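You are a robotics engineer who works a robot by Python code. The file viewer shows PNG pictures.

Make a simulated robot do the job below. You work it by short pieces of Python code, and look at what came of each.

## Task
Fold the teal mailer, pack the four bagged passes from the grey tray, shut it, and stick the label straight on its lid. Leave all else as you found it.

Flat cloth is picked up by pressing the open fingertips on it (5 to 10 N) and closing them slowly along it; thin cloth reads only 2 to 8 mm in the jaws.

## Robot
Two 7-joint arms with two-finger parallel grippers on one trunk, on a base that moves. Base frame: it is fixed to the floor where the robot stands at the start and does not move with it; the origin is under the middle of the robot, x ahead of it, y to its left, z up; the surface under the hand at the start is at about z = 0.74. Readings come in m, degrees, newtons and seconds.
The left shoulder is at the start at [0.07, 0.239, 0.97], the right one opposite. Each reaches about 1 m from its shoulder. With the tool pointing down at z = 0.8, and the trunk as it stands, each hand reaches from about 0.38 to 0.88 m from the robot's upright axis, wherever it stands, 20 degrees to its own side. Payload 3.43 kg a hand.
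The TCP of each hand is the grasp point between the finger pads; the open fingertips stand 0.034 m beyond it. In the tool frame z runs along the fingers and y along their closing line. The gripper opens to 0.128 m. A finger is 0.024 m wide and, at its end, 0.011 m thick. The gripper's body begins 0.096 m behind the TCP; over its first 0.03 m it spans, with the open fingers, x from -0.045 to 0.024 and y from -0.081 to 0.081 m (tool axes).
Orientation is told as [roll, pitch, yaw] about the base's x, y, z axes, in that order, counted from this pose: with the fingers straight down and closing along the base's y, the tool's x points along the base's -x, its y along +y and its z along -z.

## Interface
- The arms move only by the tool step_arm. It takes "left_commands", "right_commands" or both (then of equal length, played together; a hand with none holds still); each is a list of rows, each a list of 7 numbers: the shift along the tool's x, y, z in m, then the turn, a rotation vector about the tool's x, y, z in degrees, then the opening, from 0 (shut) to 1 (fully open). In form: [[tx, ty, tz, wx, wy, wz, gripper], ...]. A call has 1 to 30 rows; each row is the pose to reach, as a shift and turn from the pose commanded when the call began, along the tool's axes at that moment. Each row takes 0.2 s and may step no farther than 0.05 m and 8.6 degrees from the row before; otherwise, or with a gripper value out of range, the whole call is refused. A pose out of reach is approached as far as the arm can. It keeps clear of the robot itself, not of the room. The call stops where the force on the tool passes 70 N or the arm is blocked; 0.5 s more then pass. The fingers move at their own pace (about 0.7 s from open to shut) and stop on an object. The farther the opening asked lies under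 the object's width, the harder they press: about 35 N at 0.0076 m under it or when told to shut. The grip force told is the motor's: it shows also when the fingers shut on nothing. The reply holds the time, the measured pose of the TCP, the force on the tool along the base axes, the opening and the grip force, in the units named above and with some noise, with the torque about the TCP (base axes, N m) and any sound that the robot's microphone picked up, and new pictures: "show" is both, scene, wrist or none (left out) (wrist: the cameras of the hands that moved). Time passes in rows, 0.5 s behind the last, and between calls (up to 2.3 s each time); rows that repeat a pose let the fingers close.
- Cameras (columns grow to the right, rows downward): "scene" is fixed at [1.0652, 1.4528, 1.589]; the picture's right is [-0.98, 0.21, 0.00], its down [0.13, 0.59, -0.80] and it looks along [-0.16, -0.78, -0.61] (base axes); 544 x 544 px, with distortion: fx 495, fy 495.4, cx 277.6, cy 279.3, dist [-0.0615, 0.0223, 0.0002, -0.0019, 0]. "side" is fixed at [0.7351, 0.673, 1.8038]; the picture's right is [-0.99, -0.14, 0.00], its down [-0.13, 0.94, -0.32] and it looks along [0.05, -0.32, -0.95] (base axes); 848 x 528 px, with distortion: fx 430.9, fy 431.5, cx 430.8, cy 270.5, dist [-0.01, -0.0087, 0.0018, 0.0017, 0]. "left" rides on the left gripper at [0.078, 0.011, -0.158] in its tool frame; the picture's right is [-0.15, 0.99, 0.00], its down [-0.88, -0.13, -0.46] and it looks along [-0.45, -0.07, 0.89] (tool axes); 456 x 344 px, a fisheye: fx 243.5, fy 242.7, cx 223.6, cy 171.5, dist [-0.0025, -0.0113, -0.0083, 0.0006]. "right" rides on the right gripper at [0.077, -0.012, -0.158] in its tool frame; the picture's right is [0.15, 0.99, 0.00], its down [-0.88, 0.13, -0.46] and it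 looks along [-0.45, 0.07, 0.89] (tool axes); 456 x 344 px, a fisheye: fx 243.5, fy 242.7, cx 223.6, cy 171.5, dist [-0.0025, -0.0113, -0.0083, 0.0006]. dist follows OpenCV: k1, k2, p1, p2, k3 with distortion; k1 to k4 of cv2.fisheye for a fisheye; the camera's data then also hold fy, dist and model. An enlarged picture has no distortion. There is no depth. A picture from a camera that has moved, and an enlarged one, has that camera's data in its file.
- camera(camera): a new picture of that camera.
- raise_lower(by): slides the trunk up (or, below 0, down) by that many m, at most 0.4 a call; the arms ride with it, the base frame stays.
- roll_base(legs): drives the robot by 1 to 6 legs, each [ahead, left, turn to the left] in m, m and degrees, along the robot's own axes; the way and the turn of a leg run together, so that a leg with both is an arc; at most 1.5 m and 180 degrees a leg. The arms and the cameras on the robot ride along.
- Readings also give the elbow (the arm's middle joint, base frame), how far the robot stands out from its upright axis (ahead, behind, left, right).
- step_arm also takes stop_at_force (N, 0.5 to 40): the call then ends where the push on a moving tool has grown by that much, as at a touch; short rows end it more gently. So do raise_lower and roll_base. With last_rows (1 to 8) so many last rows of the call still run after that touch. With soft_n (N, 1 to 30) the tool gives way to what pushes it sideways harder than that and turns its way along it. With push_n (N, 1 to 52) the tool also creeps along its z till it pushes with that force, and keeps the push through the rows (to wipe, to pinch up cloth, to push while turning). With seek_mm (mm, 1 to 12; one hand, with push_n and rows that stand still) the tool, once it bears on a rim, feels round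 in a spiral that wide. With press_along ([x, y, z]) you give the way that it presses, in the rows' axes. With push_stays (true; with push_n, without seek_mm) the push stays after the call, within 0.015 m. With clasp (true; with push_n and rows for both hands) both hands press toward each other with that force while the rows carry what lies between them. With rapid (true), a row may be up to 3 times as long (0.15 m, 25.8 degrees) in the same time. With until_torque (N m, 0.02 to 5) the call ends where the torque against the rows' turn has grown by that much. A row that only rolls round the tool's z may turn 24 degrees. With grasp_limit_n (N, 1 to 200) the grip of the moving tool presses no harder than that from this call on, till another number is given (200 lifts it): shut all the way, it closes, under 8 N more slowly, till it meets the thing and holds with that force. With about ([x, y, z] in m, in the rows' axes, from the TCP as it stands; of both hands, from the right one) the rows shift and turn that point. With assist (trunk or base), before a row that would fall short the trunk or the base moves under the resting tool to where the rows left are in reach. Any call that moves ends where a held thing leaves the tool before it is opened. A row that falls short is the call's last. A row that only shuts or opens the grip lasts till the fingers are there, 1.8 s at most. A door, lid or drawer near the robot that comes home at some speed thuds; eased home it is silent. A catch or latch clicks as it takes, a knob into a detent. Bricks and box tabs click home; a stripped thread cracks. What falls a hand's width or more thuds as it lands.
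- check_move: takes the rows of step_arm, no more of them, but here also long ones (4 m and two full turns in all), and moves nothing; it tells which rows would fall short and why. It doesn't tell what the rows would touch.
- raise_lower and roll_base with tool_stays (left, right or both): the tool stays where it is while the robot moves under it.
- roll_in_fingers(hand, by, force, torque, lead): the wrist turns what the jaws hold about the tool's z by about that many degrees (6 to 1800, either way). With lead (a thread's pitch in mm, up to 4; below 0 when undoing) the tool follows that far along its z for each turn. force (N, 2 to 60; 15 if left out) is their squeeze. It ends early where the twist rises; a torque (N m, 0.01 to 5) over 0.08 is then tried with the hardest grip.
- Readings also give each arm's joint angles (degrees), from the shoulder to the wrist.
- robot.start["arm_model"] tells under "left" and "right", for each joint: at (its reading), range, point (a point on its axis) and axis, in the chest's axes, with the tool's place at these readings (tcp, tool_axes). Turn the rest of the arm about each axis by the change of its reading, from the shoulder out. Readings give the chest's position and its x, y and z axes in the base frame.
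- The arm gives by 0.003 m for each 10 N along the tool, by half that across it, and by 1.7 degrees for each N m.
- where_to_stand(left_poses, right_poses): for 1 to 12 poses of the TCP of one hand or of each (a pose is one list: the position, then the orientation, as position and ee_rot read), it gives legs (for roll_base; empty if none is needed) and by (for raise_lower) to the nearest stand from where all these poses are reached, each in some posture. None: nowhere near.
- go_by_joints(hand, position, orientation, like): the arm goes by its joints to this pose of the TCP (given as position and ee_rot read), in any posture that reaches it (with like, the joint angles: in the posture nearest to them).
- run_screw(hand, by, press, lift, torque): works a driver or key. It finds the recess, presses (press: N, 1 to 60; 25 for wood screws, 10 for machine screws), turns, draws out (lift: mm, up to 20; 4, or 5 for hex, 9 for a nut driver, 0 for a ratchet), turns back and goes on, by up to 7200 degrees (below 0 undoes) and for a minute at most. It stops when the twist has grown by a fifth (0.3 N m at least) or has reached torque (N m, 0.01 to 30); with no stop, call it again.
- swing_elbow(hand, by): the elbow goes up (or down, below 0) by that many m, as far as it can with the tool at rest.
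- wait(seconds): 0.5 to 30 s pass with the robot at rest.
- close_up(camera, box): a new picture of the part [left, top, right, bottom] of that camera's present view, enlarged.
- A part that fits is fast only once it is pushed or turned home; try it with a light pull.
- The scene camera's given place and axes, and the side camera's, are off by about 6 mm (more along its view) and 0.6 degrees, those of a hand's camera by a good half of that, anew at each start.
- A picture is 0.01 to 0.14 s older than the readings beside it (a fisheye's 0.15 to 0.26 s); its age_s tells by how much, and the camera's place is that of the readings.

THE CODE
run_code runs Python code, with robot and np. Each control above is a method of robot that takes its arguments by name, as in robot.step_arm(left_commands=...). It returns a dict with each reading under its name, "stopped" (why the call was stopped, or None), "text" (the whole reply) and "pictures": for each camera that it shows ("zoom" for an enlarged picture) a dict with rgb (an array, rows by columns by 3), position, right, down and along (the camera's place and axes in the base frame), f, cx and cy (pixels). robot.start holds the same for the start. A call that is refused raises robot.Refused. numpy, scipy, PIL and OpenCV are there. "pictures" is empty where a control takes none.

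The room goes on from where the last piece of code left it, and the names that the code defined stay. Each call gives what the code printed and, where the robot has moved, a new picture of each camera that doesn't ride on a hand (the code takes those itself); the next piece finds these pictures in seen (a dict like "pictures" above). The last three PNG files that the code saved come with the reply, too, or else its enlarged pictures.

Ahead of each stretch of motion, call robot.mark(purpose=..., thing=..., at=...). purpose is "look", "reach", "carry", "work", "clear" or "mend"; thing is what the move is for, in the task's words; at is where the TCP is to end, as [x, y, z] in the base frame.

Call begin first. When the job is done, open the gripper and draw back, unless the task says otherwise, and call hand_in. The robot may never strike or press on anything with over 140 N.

Request:
begin()

```text
The code runs in /workdir/runs/start0.
clock: 0.0
left_position: [0.3366, 0.484, 0.9608]
left_ee_rot: [0.0, 0.1, 0.0]
left_wrist_force: [0.1, -0.2, 0.4]
left_moment: [0.03, 0.04, -0.01]
left_grip_width: 0.128
left_gripper_force: 0.0
left_joint angles: [22.1, 118.7, -2.7, 123.9, 123.8, -91.8, 28.1]
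left_elbow: [0.0217, 0.6172, 1.1698]
right_position: [0.5155, 0.0881, 0.954]
right_ee_rot: [-0.1, 0.1, 0.0]
right_wrist_force: [0.2, 1.1, 1.2]
right_moment: [-0.01, -0.04, 0.02]
right_grip_width: 0.1278
right_gripper_force: 0.2
right_joint angles: [103.3, 3.1, -71.8, 89.7, -76.2, 108.4, -89.0]
right_elbow: [0.4842, -0.2305, 1.0788]
trunk travel left (down, up): [-0.45, 0.49]
robot x, y, heading: [0.0018, 0.0005, 0.2]
stands out: [0.581, 0.299, 0.705, 0.308]
chest position: [0.0037, 0.0023, 0.9694]
chest axes: [[1.0, 0.0, -0.0029], [0.0, 1.0, -0.0021], [0.0029, 0.0021, 1.0]]
at 0 s; pictures: scene, side
```

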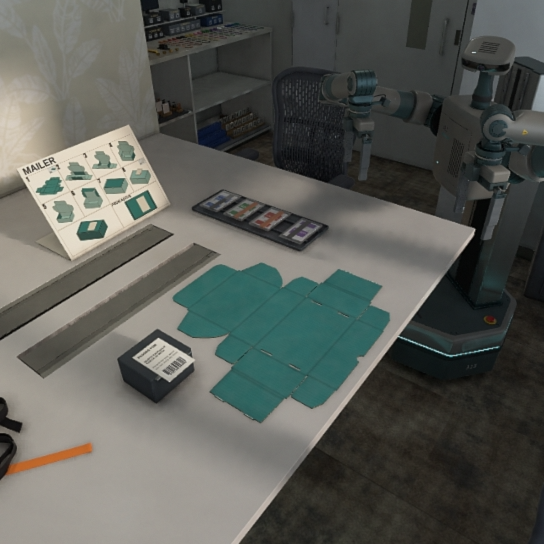

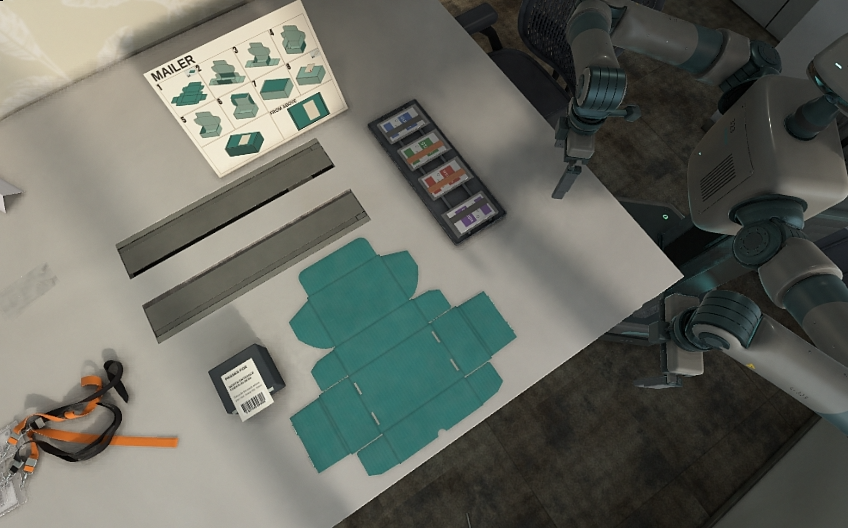

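```python
from PIL import Image
import cv2, json
print(robot.start.keys())
print(robot.start['arm_model'])
def save(p,name,scale=1):
    im=Image.fromarray(p['rgb'])
    if scale!=1: im=im.resize((int(im.width*scale),int(im.height*scale)),Image.LANCZOS)
    im.save(name)
r=robot.close_up(camera='side',box=[135,0,355,180]); save(r['pictures']['zoom'],'a.png'); print({k:v for k,v in r['pictures']['zoom'].items() if k!='rgb'}, r['pictures']['zoom']['rgb'].shape)
r=robot.close_up(camera='scene',box=[10,115,180,270]); save(r['pictures']['zoom'],'b.png')
r=robot.close_up(camera='side',box=[275,225,535,485]); save(r['pictures']['zoom'],'c.png')
```

```text
dict_keys(['stopped', 'text', 'clock', 'left_position', 'left_ee_rot', 'left_wrist_force', 'left_moment', 'left_grip_width', 'left_gripper_force', 'left_joint angles', 'left_elbow', 'right_position', 'right_ee_rot', 'right_wrist_force', 'right_moment', 'right_grip_width', 'right_gripper_force', 'right_joint angles', 'right_elbow', 'trunk travel left (down, up)', 'robot x, y, heading', 'stands out', 'chest position', 'chest axes', 'pictures', 'arm_model'])
{'left': {'at': [22.09, 118.68, -2.72, 123.89, 123.76, -91.77, 28.06], 'range': [[-66.0, 170.0], [-23.0, 147.0], [-147.0, 147.0], [2.0, 144.0], [-164.0, 164.0], [-115.0, 115.0], [-172.0, 172.0]], 'point': [[0.0672, 0.1612, 0.0009], [0.0672, 0.2374, 0.0011], [0.0438, 0.35, 0.0584], [0.02, 0.6136, 0.2032], [0.1271, 0.587, 0.2251], [0.329, 0.4794, 0.2328], [0.3292, 0.4796, 0.1778]], 'axis': [[0.0, -1.0, -0.0021], [0.9255, -0.0008, 0.3788], [0.1818, -0.8764, -0.4459], [0.2881, 0.4811, -0.828], [-0.8818, 0.4703, -0.0336], [-0.4704, -0.8824, -0.0052], [-0.0048, -0.0033, 1.0]], 'slides': [False, False, False, False, False, False, False], 'tcp': [0.3301, 0.4802, -0.0032], 'tool_axes':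 [[-1.0, 0.0001, -0.0048], [0.0001, 1.0, 0.0033], [0.0048, 0.0033, -1.0]]}, 'right': {'at': [103.33, 3.06, -71.82, 89.71, -76.17, 108.39, -88.98], 'range': [[-66.0, 170.0], [-23.0, 147.0], [-147.0, 147.0], [2.0, 144.0], [-164.0, 164.0], [-115.0, 115.0], [-172.0, 172.0]], 'point': [[0.0672, -0.1653, 0.0002], [0.0672, -0.2415, 0.0], [0.192, -0.2484, 0.03], [0.4824, -0.2336, 0.1102], [0.5121, -0.1335, 0.152], [0.5078, 0.0835, 0.2249], [0.5081, 0.0836, 0.1699]], 'axis': [[0.0, -1.0, -0.0021], [0.2333, 0.0021, -0.9724], [0.971, -0.0539, 0.2329], [-0.2379, -0.3136, 0.9193], [-0.0186, 0.9477, 0.3185], [-0.9998, -0.018, -0.0048], [0.0047, 0.0033, -1.0]], 'slides': [False, False, False, False, False, False, False], 'tcp': [0.5089, 0.0842, -0.0111], 'tool_axes': [[-1.0, -0.0002, -0.0048], [-0.0002, 1.0, 0.0033], [0.0047, 0.0033, -1.0]]}}
{'position': array([0.7351, 0.673 , 1.8038]), 'right': array([-0.99  , -0.1414,  0.    ]), 'down': array([-0.1337,  0.9363, -0.3249]), 'along': array([ 0.0459, -0.3216, -0.9457]), 'f': 1220.3, 'cx': 960.3, 'cy': 783.3, 'age_s': 0.122} (527, 848, 3)
at 0 s; pictures: a.png, b.png, c.png
```

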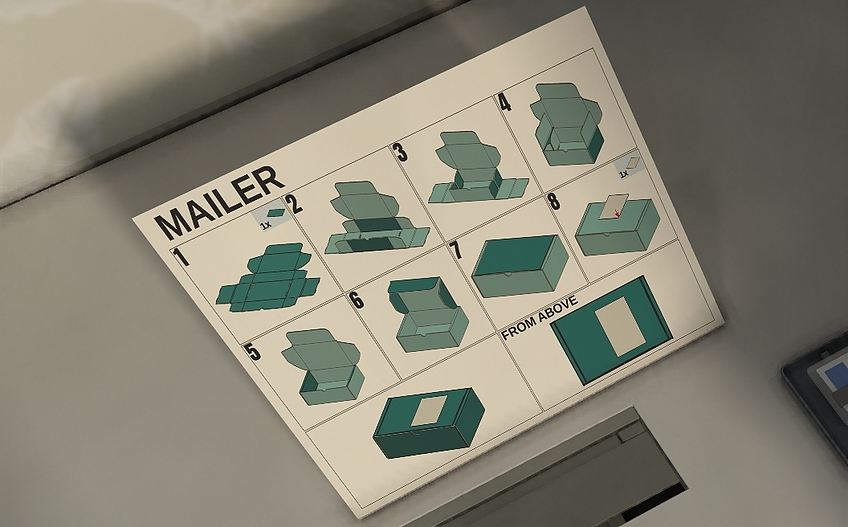

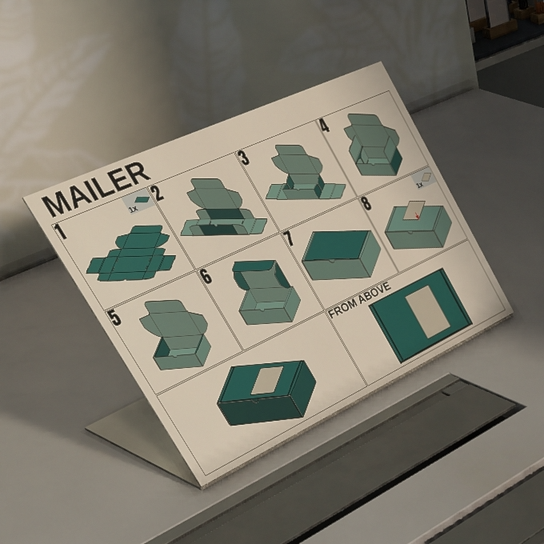

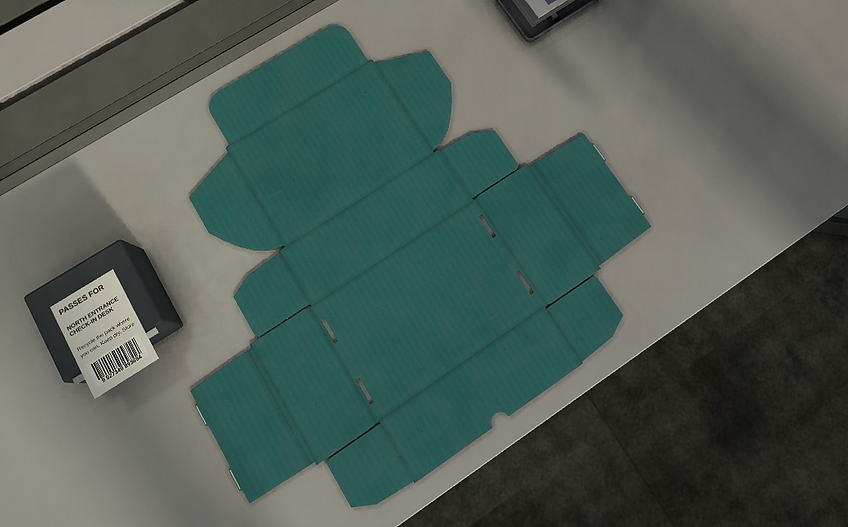

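```python
r=robot.close_up(camera='side',box=[160,45,260,110]); save(r['pictures']['zoom'],'a.png',1.3)
r=robot.close_up(camera='side',box=[235,15,335,100]); save(r['pictures']['zoom'],'b.png',1.3)
r=robot.close_up(camera='side',box=[190,75,340,165]); save(r['pictures']['zoom'],'c.png',1.3)
```

```text
at 0 s; pictures: a.png, b.png, c.png
```

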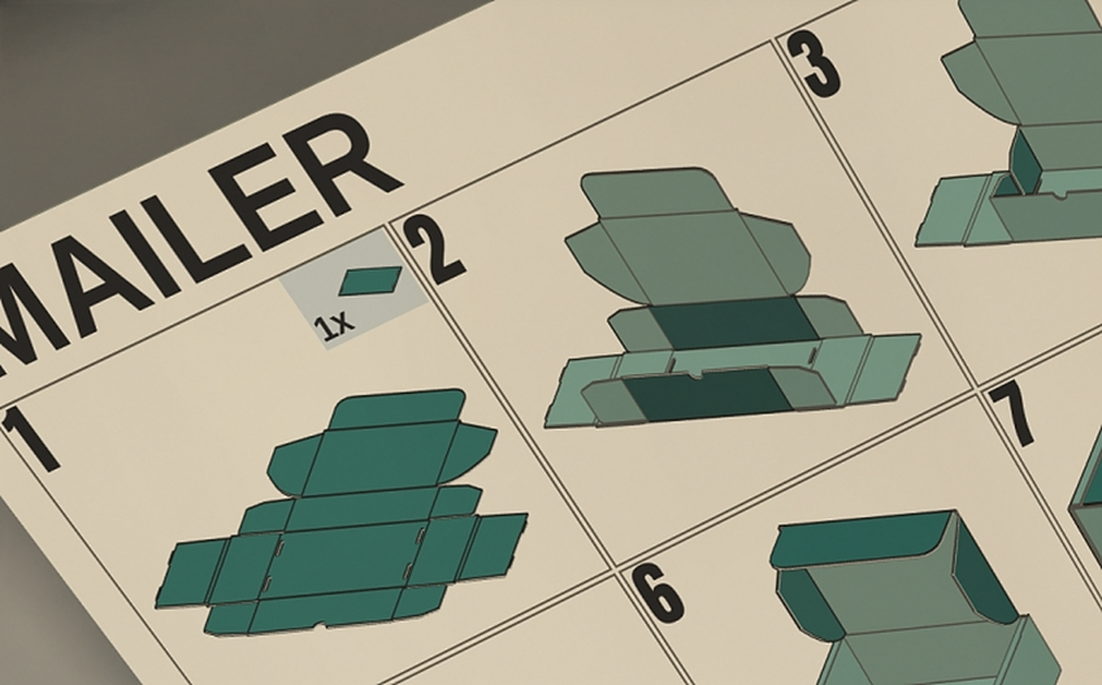

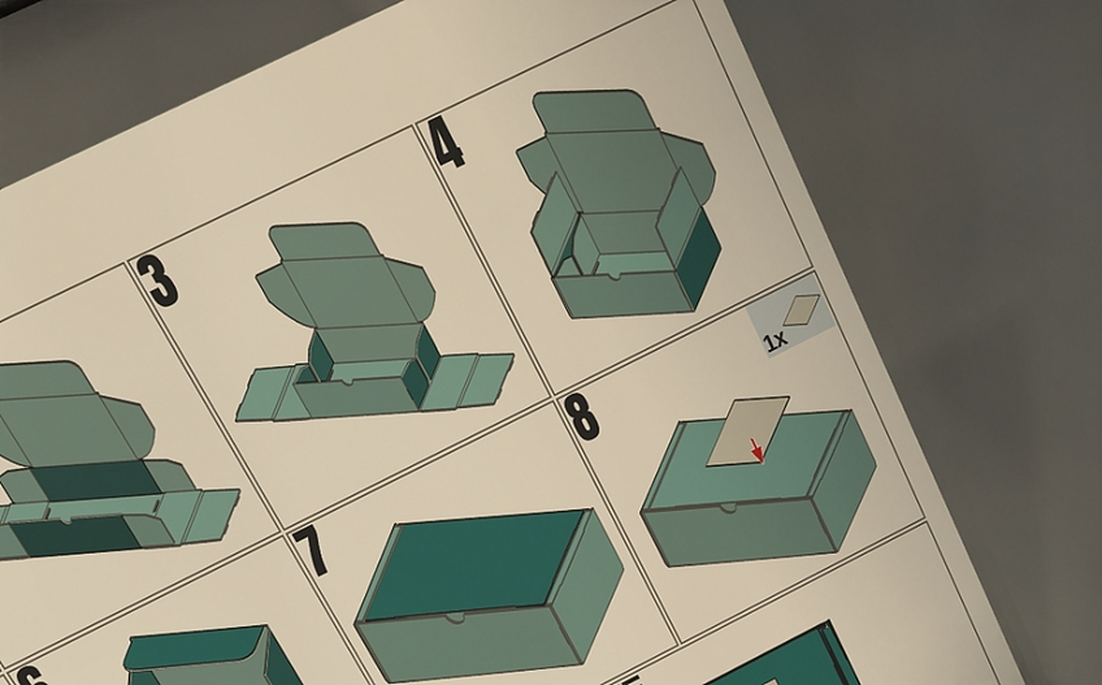

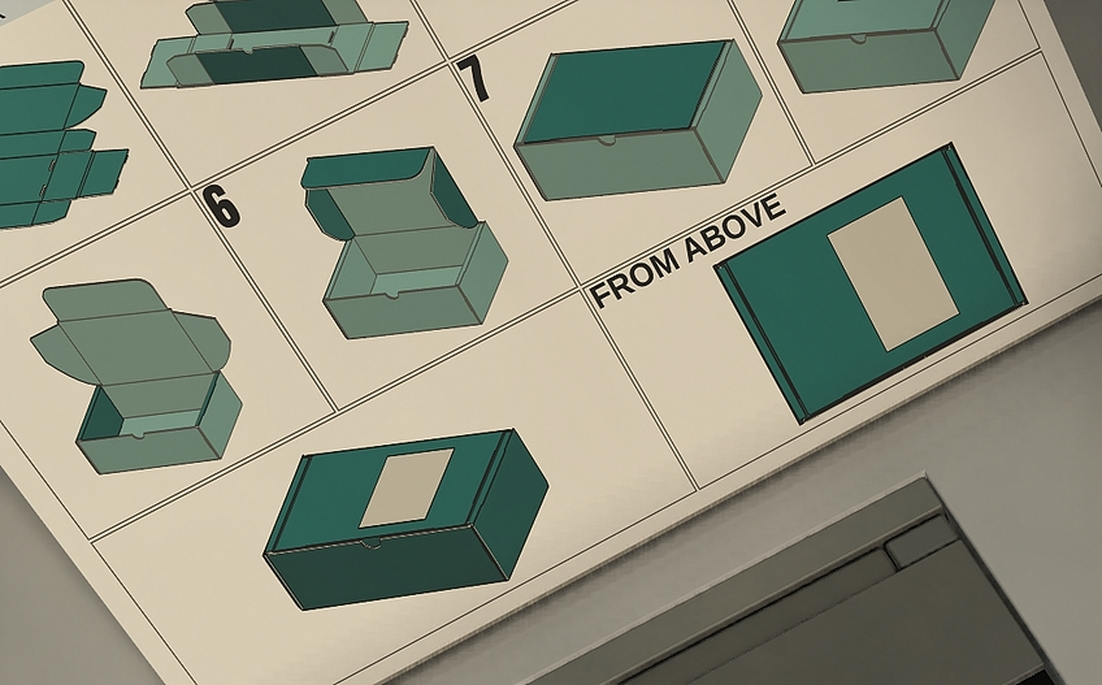

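```python
r=robot.close_up(camera='side',box=[350,90,530,255]); save(r['pictures']['zoom'],'a.png',1.3)
r=robot.close_up(camera='scene',box=[105,320,205,410]); save(r['pictures']['zoom'],'b.png',1.3)
r=robot.close_up(camera='scene',box=[160,220,405,440]); save(r['pictures']['zoom'],'c.png',1.6)
```

```text
at 0 s; pictures: a.png, b.png, c.png
```

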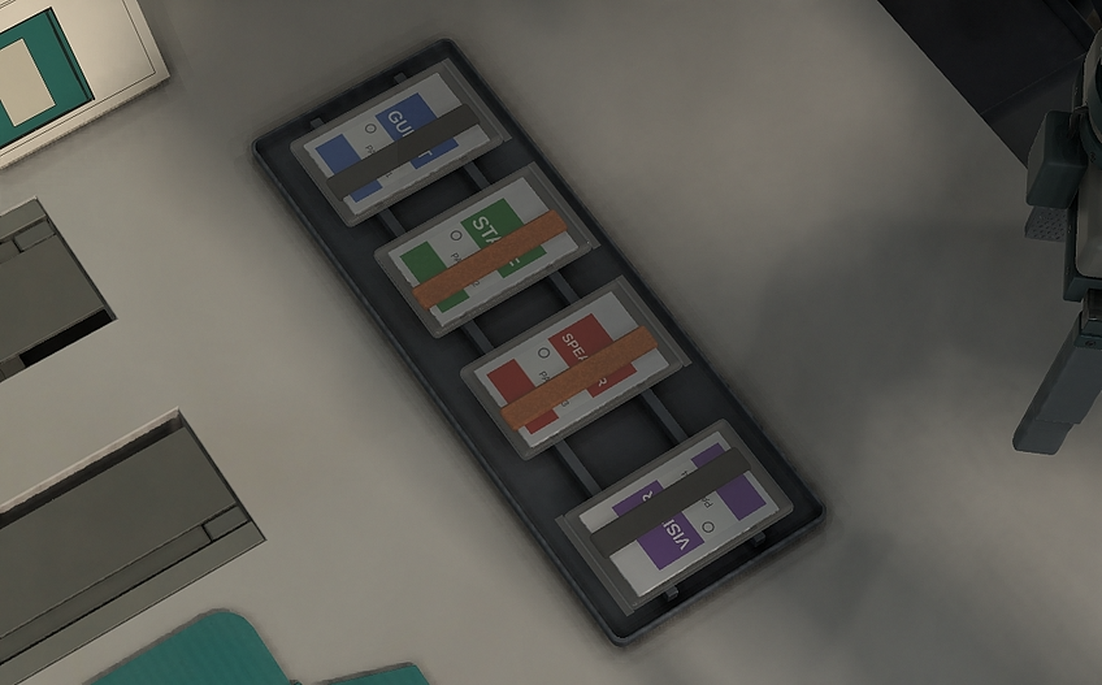

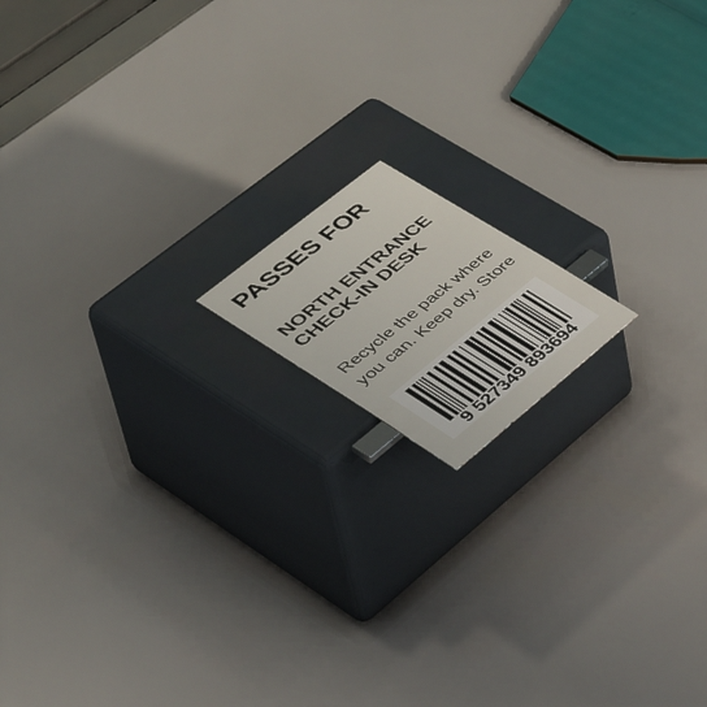

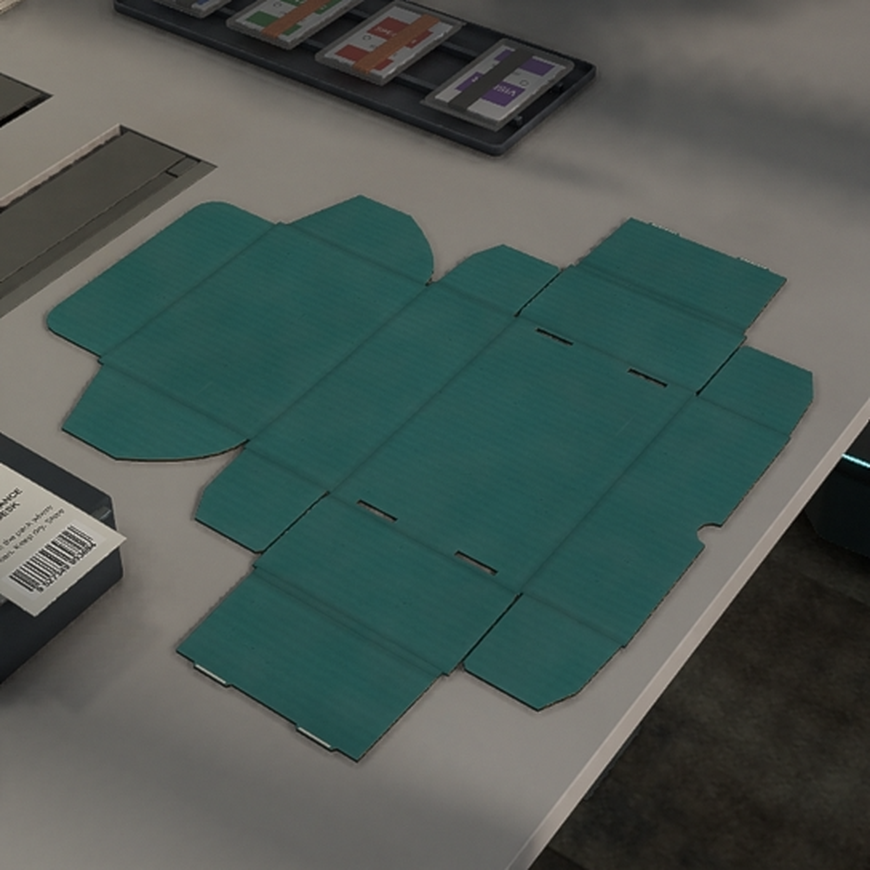

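```python
def ray(p,u,v):
    u=np.asarray(u,float);v=np.asarray(v,float)
    if 'dist' in p and p.get('dist') is not None:
        K=np.array([[p['f'],0,p['cx']],[0,p.get('fy',p['f']),p['cy']],[0,0,1.]])
        pts=np.array([[[float(u),float(v)]]])
        if 'fish' in str(p.get('model','')):
            x,y=cv2.fisheye.undistortPoints(pts,K,np.array(p['dist'],float))[0,0]
        else:
            x,y=cv2.undistortPoints(pts,K,np.array(p['dist'],float))[0,0]
    else:
        x=(u-p['cx'])/p['f']; y=(v-p['cy'])/p['f']
    d=np.array(p['along'])+x*np.array(p['right'])+y*np.array(p['down'])
    return np.array(p['position'],float),d/np.linalg.norm(d)
def onz(p,u,v,z):
    o,d=ray(p,u,v); return o+d*(z-o[2])/d[2]
def proj(p,P):
    P=np.asarray(P,float); sh=P.shape[:-1]; Q=P.reshape(-1,3)-np.array(p['position'])
    c=np.stack([Q@np.array(p['right']),Q@np.array(p['down']),Q@np.array(p['along'])],1)
    x=c[:,0]/c[:,2]; y=c[:,1]/c[:,2]
    fy=p.get('fy',p['f'])
    if p.get('dist') is not None:
        k=np.array(p['dist'],float)
        if 'fish' in str(p.get('model','')):
            r=np.hypot(c[:,0],c[:,1]); th=np.arctan2(r,c[:,2])
            td=th*(1+k[0]*th**2+k[1]*th**4+k[2]*th**6+k[3]*th**8)
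            x=td*c[:,0]/np.maximum(r,1e-9); y=td*c[:,1]/np.maximum(r,1e-9)
        else:
            r2=x*x+y*y; m=1+k[0]*r2+k[1]*r2**2+k[4]*r2**3
            x,y=x*m+2*k[2]*x*y+k[3]*(r2+2*x*x), y*m+k[2]*(r2+2*y*y)+2*k[3]*x*y
    return np.stack([p['f']*x+p['cx'],fy*y+p['cy']],1).reshape(*sh,2)
def tri(obs):
    A=np.zeros((3,3));b=np.zeros(3);L=[]
    for p,u,v in obs:
        o,d=ray(p,u,v);M=np.eye(3)-np.outer(d,d);A+=M;b+=M@o;L.append((o,M))
    X=np.linalg.solve(A,b)
    return X,[float(np.linalg.norm(M@(X-o))) for o,M in L]
def ortho(p,O,ex,ey,xr,yr,res):
    # image: right=ex, up=ey
    xs=np.arange(xr[0],xr[1],res); ys=np.arange(yr[1],yr[0],-res)
    X,Y=np.meshgrid(xs,ys)
    P=np.array(O)+X[...,None]*np.array(ex)+Y[...,None]*np.array(ey)
    uv=proj(p,P).astype(np.float32)
    return cv2.remap(p['rgb'],uv[...,0],uv[...,1],cv2.INTER_CUBIC)
S0=robot.start['pictures']
for k,p in S0.items(): print(k,{a:b for a,b in p.items() if a!='rgb'})
zs=robot.close_up(camera='side',box=[275,225,535,485])['pictures']['zoom']
zc=robot.close_up(camera='scene',box=[160,220,405,440])['pictures']['zoom']
pairs={'side_R_frontcorner':((651,226),(787,279)),'side_R_back':((582,132),(630,217)),'side_L_front':((249,503),(357,761)),'side_L_back':((191,389),(177,650)),
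'lidflapL':((190,197),(62,429)),'lidflapR':((428,50),(359,195)),'baseFL':((380,423),(522,594)),'baseBL':((310,305),(329,492)),'baseFR':((547,306),(697,394)),'baseBR':((474,198),(517,316))}
for k,(a,b) in pairs.items():
    X,e=tri([(zs,*a),(zc,b[0]/1.6,b[1]/1.6)]); print(k,X.round(4),np.round(e,4))
```

```text
scene {'position': array([1.0652, 1.4528, 1.589 ]), 'right': array([-0.9784,  0.2065,  0.    ]), 'down': array([ 0.1251,  0.5928, -0.7956]), 'along': array([-0.1643, -0.7784, -0.6059]), 'f': 495.0, 'cx': 277.6, 'cy': 279.3, 'fy': 495.4, 'dist': array([-0.0615,  0.0223,  0.0002, -0.0019,  0.    ]), 'model': 'radial', 'age_s': 0.11}
right {'position': array([0.4356, 0.0773, 1.1134]), 'right': array([-1.456e-01,  9.894e-01, -8.000e-04]), 'down': array([0.8812, 0.1301, 0.4545]), 'along': array([ 0.4498,  0.0655, -0.8907]), 'f': 243.5, 'cx': 223.6, 'cy': 171.5, 'fy': 242.7, 'dist': array([-0.0025, -0.0113, -0.0083,  0.0006]), 'model': 'fisheye', 'age_s': 0.214}
left {'position': array([0.258 , 0.4961, 1.1209]), 'right': array([ 1.436e-01,  9.896e-01, -4.000e-04]), 'down': array([ 0.8815, -0.1277,  0.4547]), 'along': array([ 0.4499, -0.0657, -0.8906]), 'f': 243.5, 'cx': 223.6, 'cy': 171.5, 'fy': 242.7, 'dist': array([-0.0025, -0.0113, -0.0083,  0.0006]), 'model': 'fisheye', 'age_s': 0.159}
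side {'position': array([0.7351, 0.673 , 1.8038]), 'right': array([-0.99  , -0.1414,  0.    ]), 'down': array([-0.1337,  0.9363, -0.3249]), 'along': array([ 0.0459, -0.3216, -0.9457]), 'f': 430.9, 'cx': 430.8, 'cy': 270.5, 'fy': 431.5, 'dist': array([-0.01  , -0.0087,  0.0018,  0.0017,  0.    ]), 'model': 'radial', 'age_s': 0.122}
side_R_frontcorner [0.5522 0.4517 0.7375] [0.0018 0.0018]
side_R_back [0.6481 0.3434 0.7354] [0.0014 0.0014]
side_L_front [0.9698 0.8263 0.7337] [0.0011 0.0011]
side_L_back [1.0649 0.718  0.7296] [0.0012 0.0012]
lidflapL [1.1249 0.4953 0.7261] [0.0001 0.0001]
lidflapR [0.8616 0.2576 0.7293] [0.0016 0.0016]
baseFL [0.8411 0.7226 0.734 ] [0.0005 0.0005]
baseBL [0.9476 0.6043 0.7324] [0.0002 0.0002]
baseFR [0.6671 0.5652 0.7363] [0.0012 0.0012]
baseBR [0.7723 0.4472 0.7331] [0.0012 0.0012]
at 0 s; pictures: 011_zoom.png, 012_zoom.png
```

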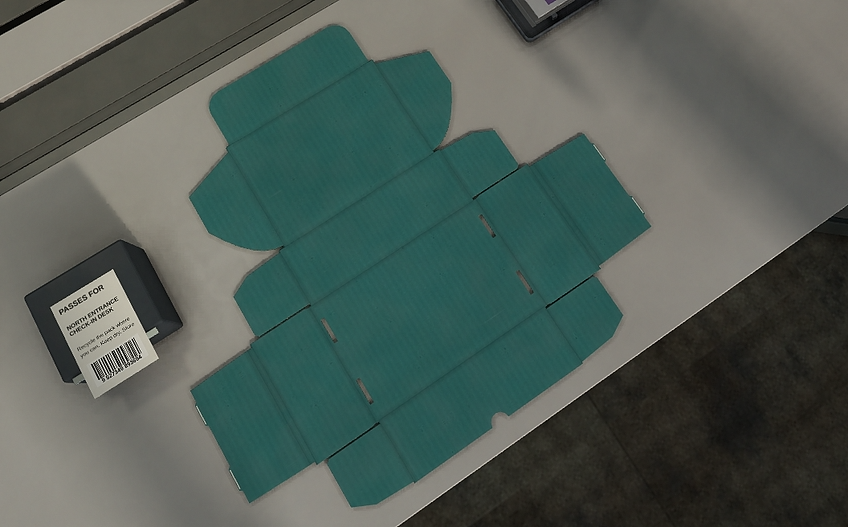

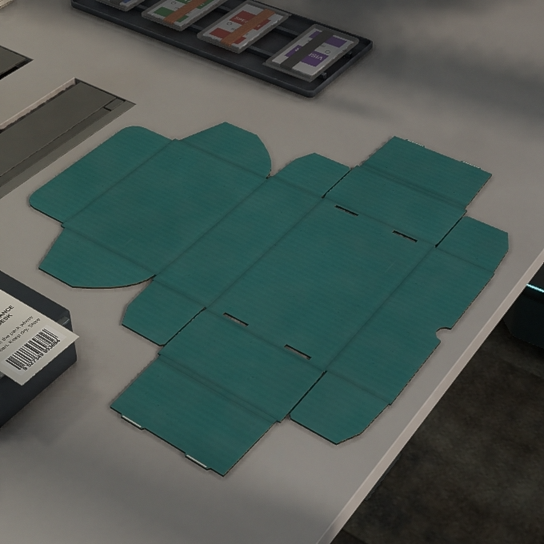

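```python
FL=onz(zs,380,423,0.742);FR=onz(zs,547,306,0.742);BL=onz(zs,310,305,0.742);BR=onz(zs,474,198,0.742)
C0=(FL+FR+BL+BR)/4
ex=(FR-FL+BR-BL); ex/=np.linalg.norm(ex); ey=np.cross([0,0,1],ex)
print(C0,ex,ey,np.degrees(np.arctan2(ey[1],ey[0])))
def grid(im,xr,yr,res,step=0.05,col=(255,255,0)):
    im=im.copy()
    for x in np.arange(np.ceil(xr[0]/step)*step,xr[1],step):
        u=int(round((x-xr[0])/res)); cv2.line(im,(u,0),(u,10),col,1); cv2.putText(im,'%d'%round(x*1000),(u-12,22),0,0.35,col,1)
        for y in np.arange(np.ceil(yr[0]/step)*step,yr[1],step):
            v=int(round((yr[1]-y)/res)); cv2.circle(im,(u,v),1,col,-1)
    for y in np.arange(np.ceil(yr[0]/step)*step,yr[1],step):
        v=int(round((yr[1]-y)/res)); cv2.putText(im,'%d'%round(y*1000),(2,v+4),0,0.35,col,1)
    return im
xr=(-0.32,0.32);yr=(-0.22,0.42)
Image.fromarray(grid(ortho(zs,C0,ex,ey,xr,yr,0.000625),xr,yr,0.000625)).save('a.png')
xr=(-0.9,1.1);yr=(-0.7,1.1)
Image.fromarray(grid(ortho(S0['side'],C0,ex,ey,xr,yr,0.002),xr,yr,0.002,0.1)).save('b.png')
Image.fromarray(np.hstack([S0['left']['rgb'],S0['right']['rgb']])).resize((1368,516)).save('c.png')
```

```text
[0.80566348 0.5857705  0.742     ] [-0.7451326  -0.66691635  0.        ] [ 0.66691635 -0.7451326   0.        ] -48.17048918073078
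at 0 s; pictures: a.png, b.png, c.png
```

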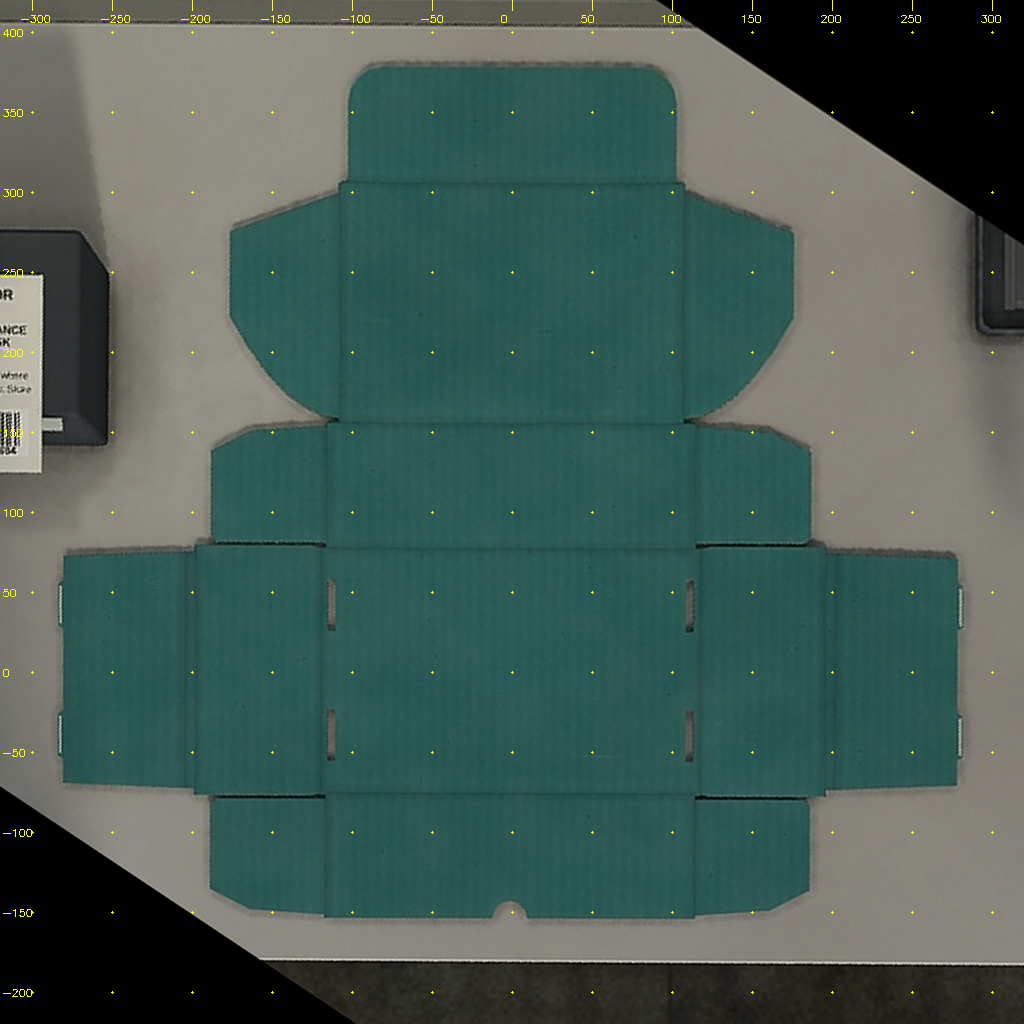

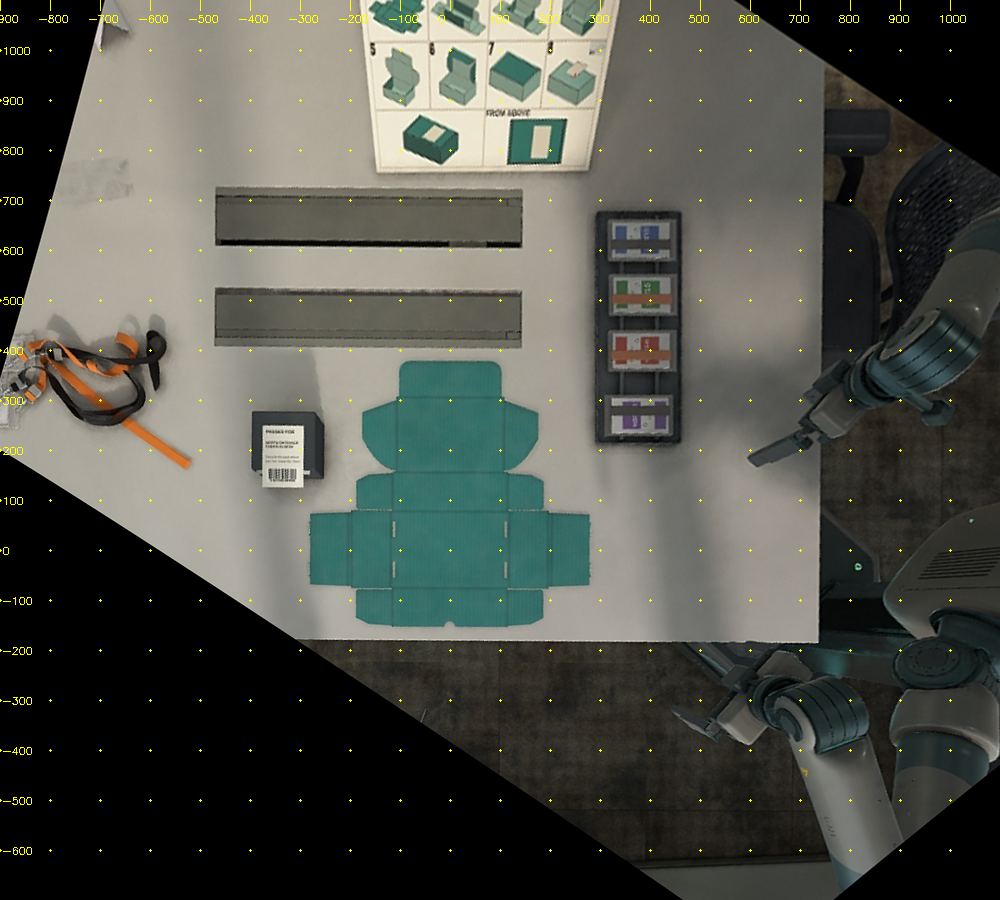

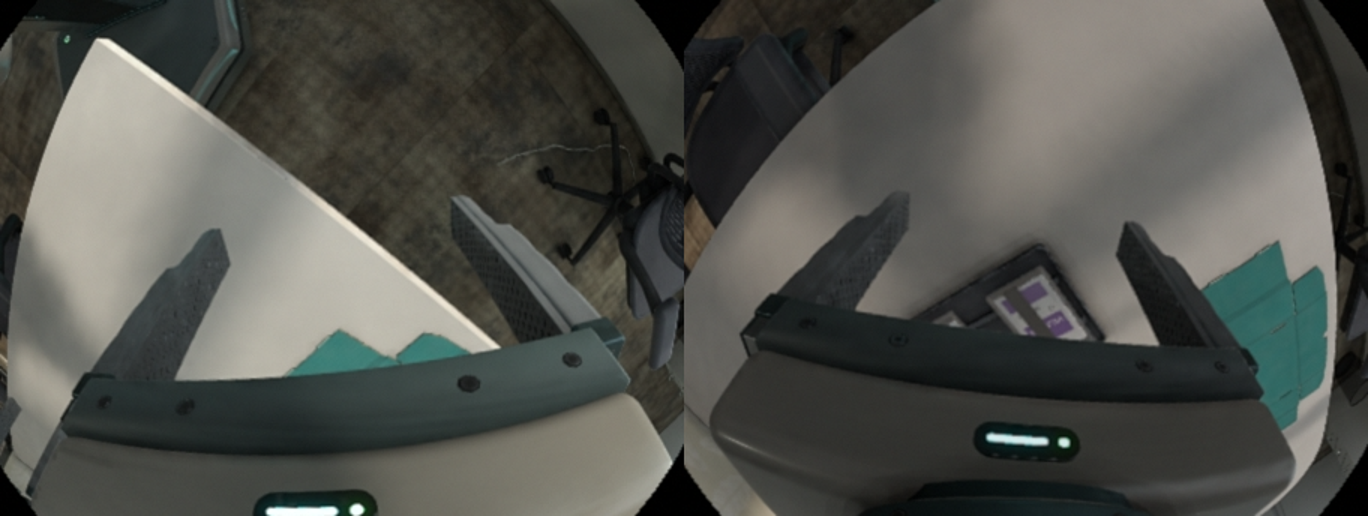

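```python
def toB(P): 
    P=np.asarray(P,float); d=P-C0; return np.array([d@ex,d@ey,P[2]])
for n,(u,v) in {'w1':(602,118),'w2':(545,176),'w3':(564,251),'wall1':(560,0),'wall2':(625,110)}.items():
    P=onz(S0['left'],u/1.5,v/1.5,0.025); print(n,P.round(3),toB(P).round(3))
print('robot',toB([0,0,0]))
xr=(-1.6,1.6);yr=(-2.0,0.6)
O=C0.copy();O[2]=0
ims=[grid(ortho(S0[k],O,ex,ey,xr,yr,0.004),xr,yr,0.004,0.2) for k in ['left','side','scene']]
for im,n in zip(ims,'abc'): Image.fromarray(np.clip(im.astype(float)*1.6,0,255).astype(np.uint8)).save(n+'.png')
```

```text
w1 [0.395 1.435 0.025] [-0.26  -0.907  0.025]
w2 [0.604 1.173 0.025] [-0.241 -0.572  0.025]
w3 [0.911 1.294 0.025] [-0.551 -0.457  0.025]
wall1 [-0.024  1.282  0.025] [ 0.154 -1.072  0.025]
wall2 [0.357 1.565 0.025] [-0.319 -1.029  0.025]
robot [ 0.99098604 -0.10083346  0.        ]
at 0 s; pictures: a.png, b.png, c.png
```

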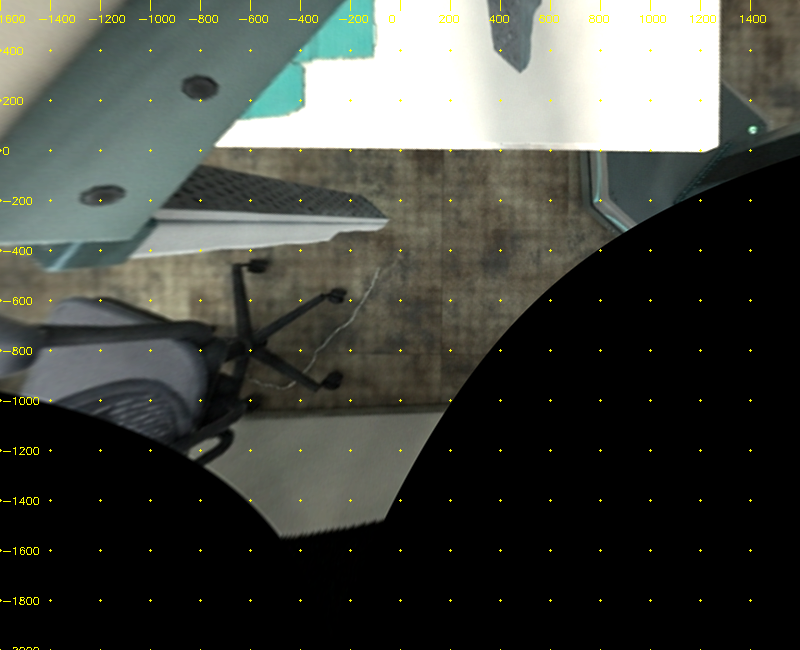

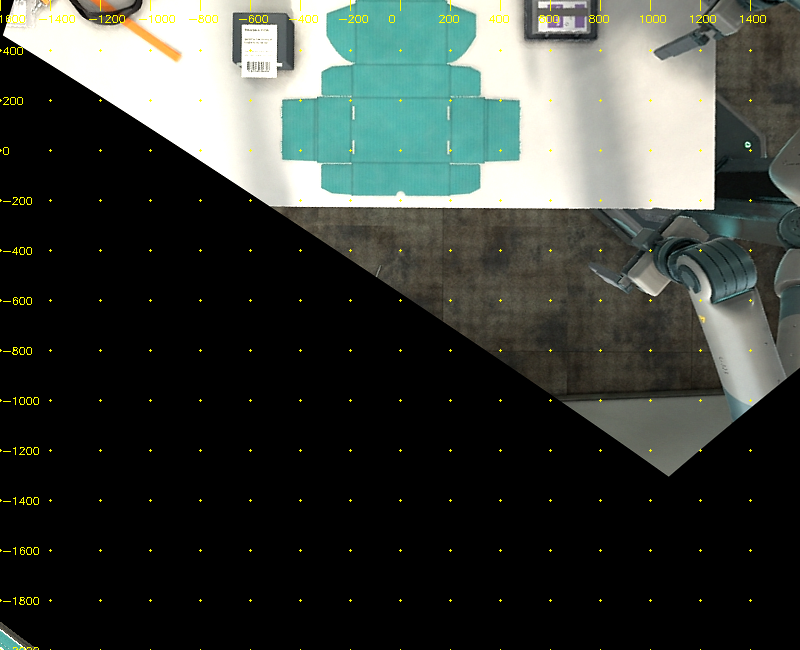

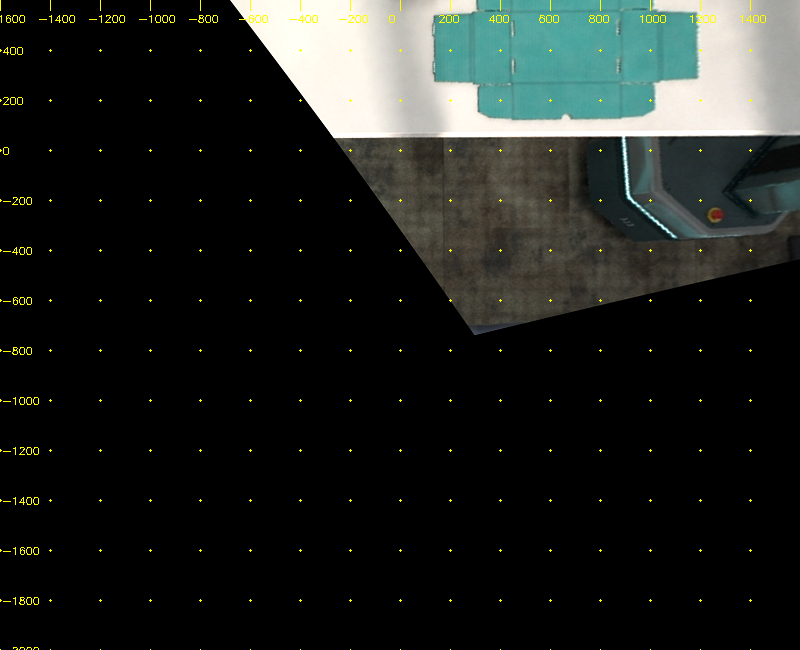

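```python
def zoom(cam,box,name=None,scale=1.0,gain=1.0):
    p=robot.close_up(camera=cam,box=[int(b) for b in box])['pictures']['zoom']
    if name:
        im=Image.fromarray(np.clip(p['rgb'].astype(float)*gain,0,255).astype(np.uint8))
        if scale!=1: im=im.resize((int(im.width*scale),int(im.height*scale)),Image.LANCZOS)
        im.save(name)
    return p
z1=zoom('scene',[200,350,290,440],'a.png',1.8,1.5)
z2=zoom('scene',[165,275,255,365],'b.png',1.8,1.5)
z3=zoom('scene',[310,70,430,190],'c.png',1.8,2.0)
```

```text
at 0 s; pictures: a.png, b.png, c.png
```

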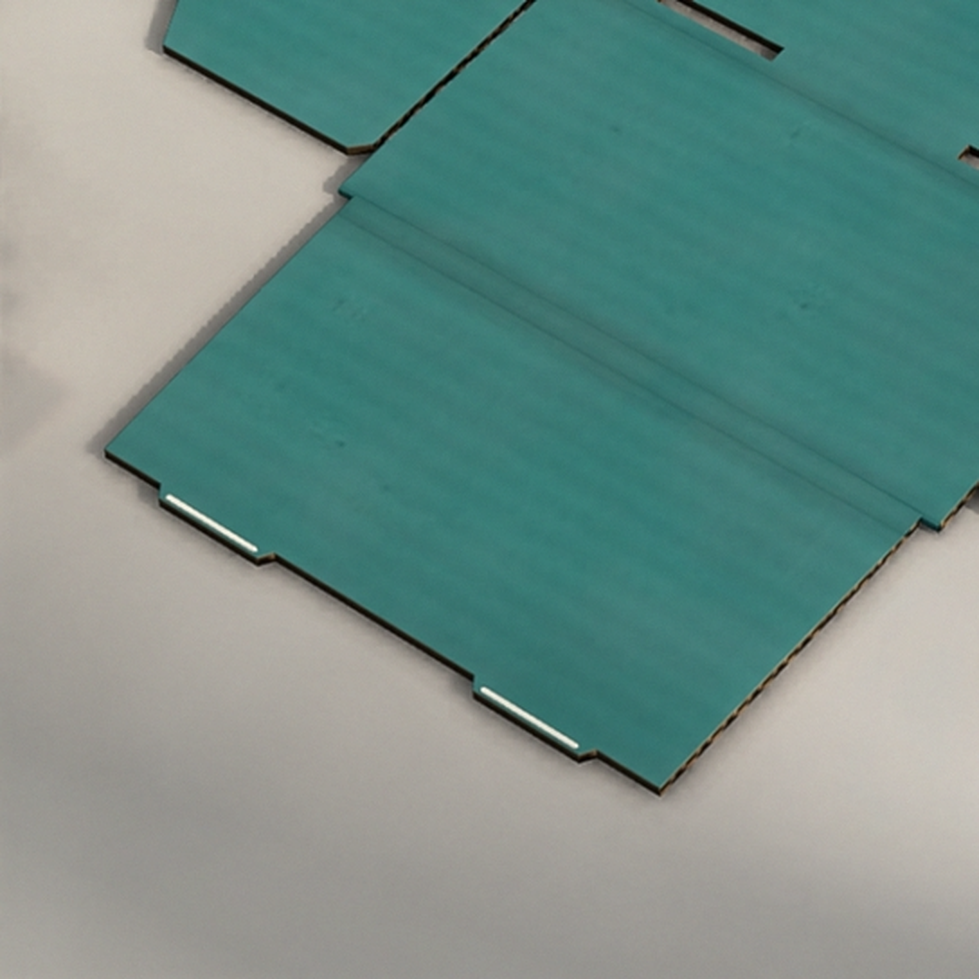

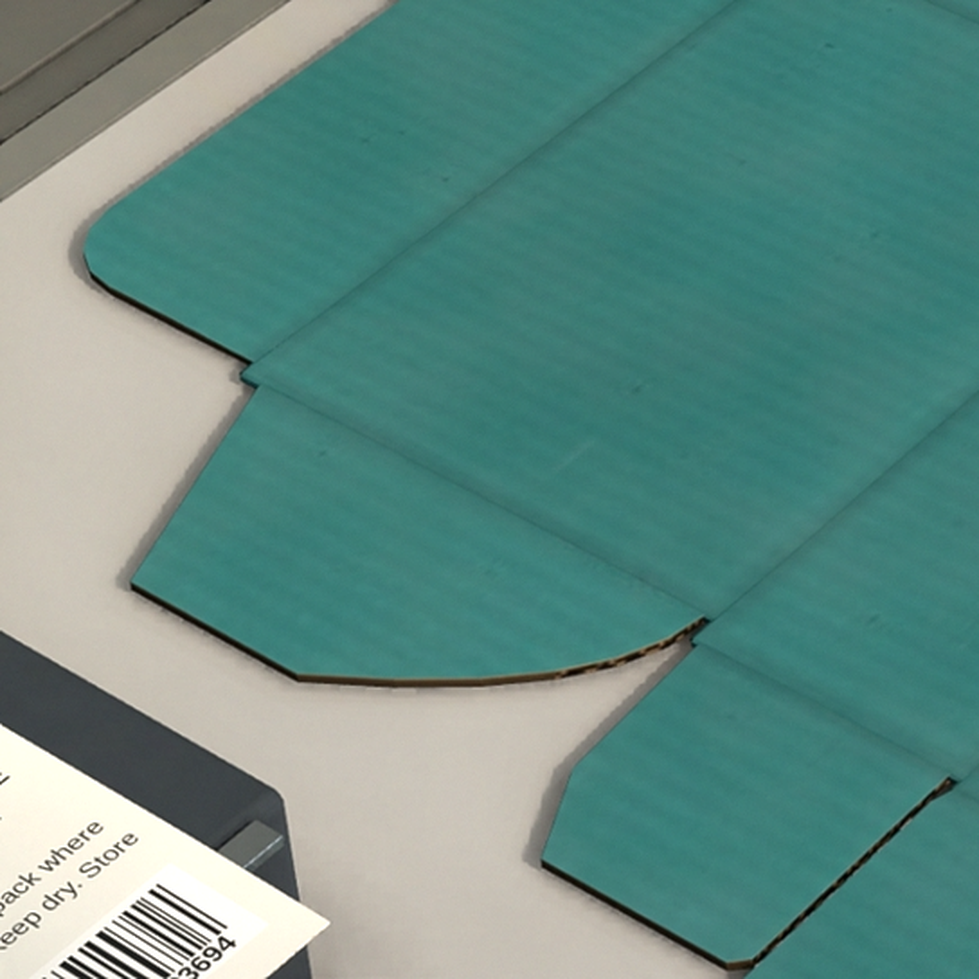

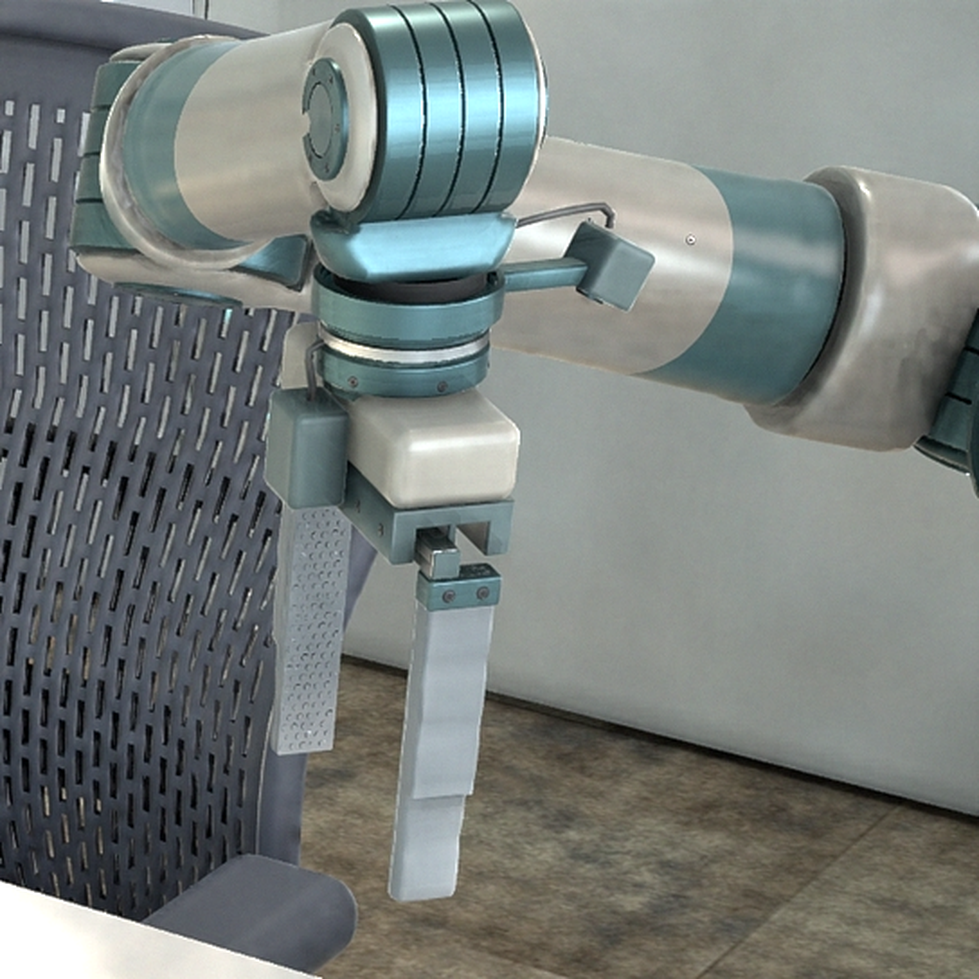

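```python
z1=zoom('side',[530,60,660,205],'a.png',1.5,2.0)
z2=zoom('side',[620,280,780,400],'b.png',1.3,2.0)
z3=zoom('scene',[370,130,544,390],'c.png',1.8,2.2)
```

```text
at 0 s; pictures: a.png, b.png, c.png
```

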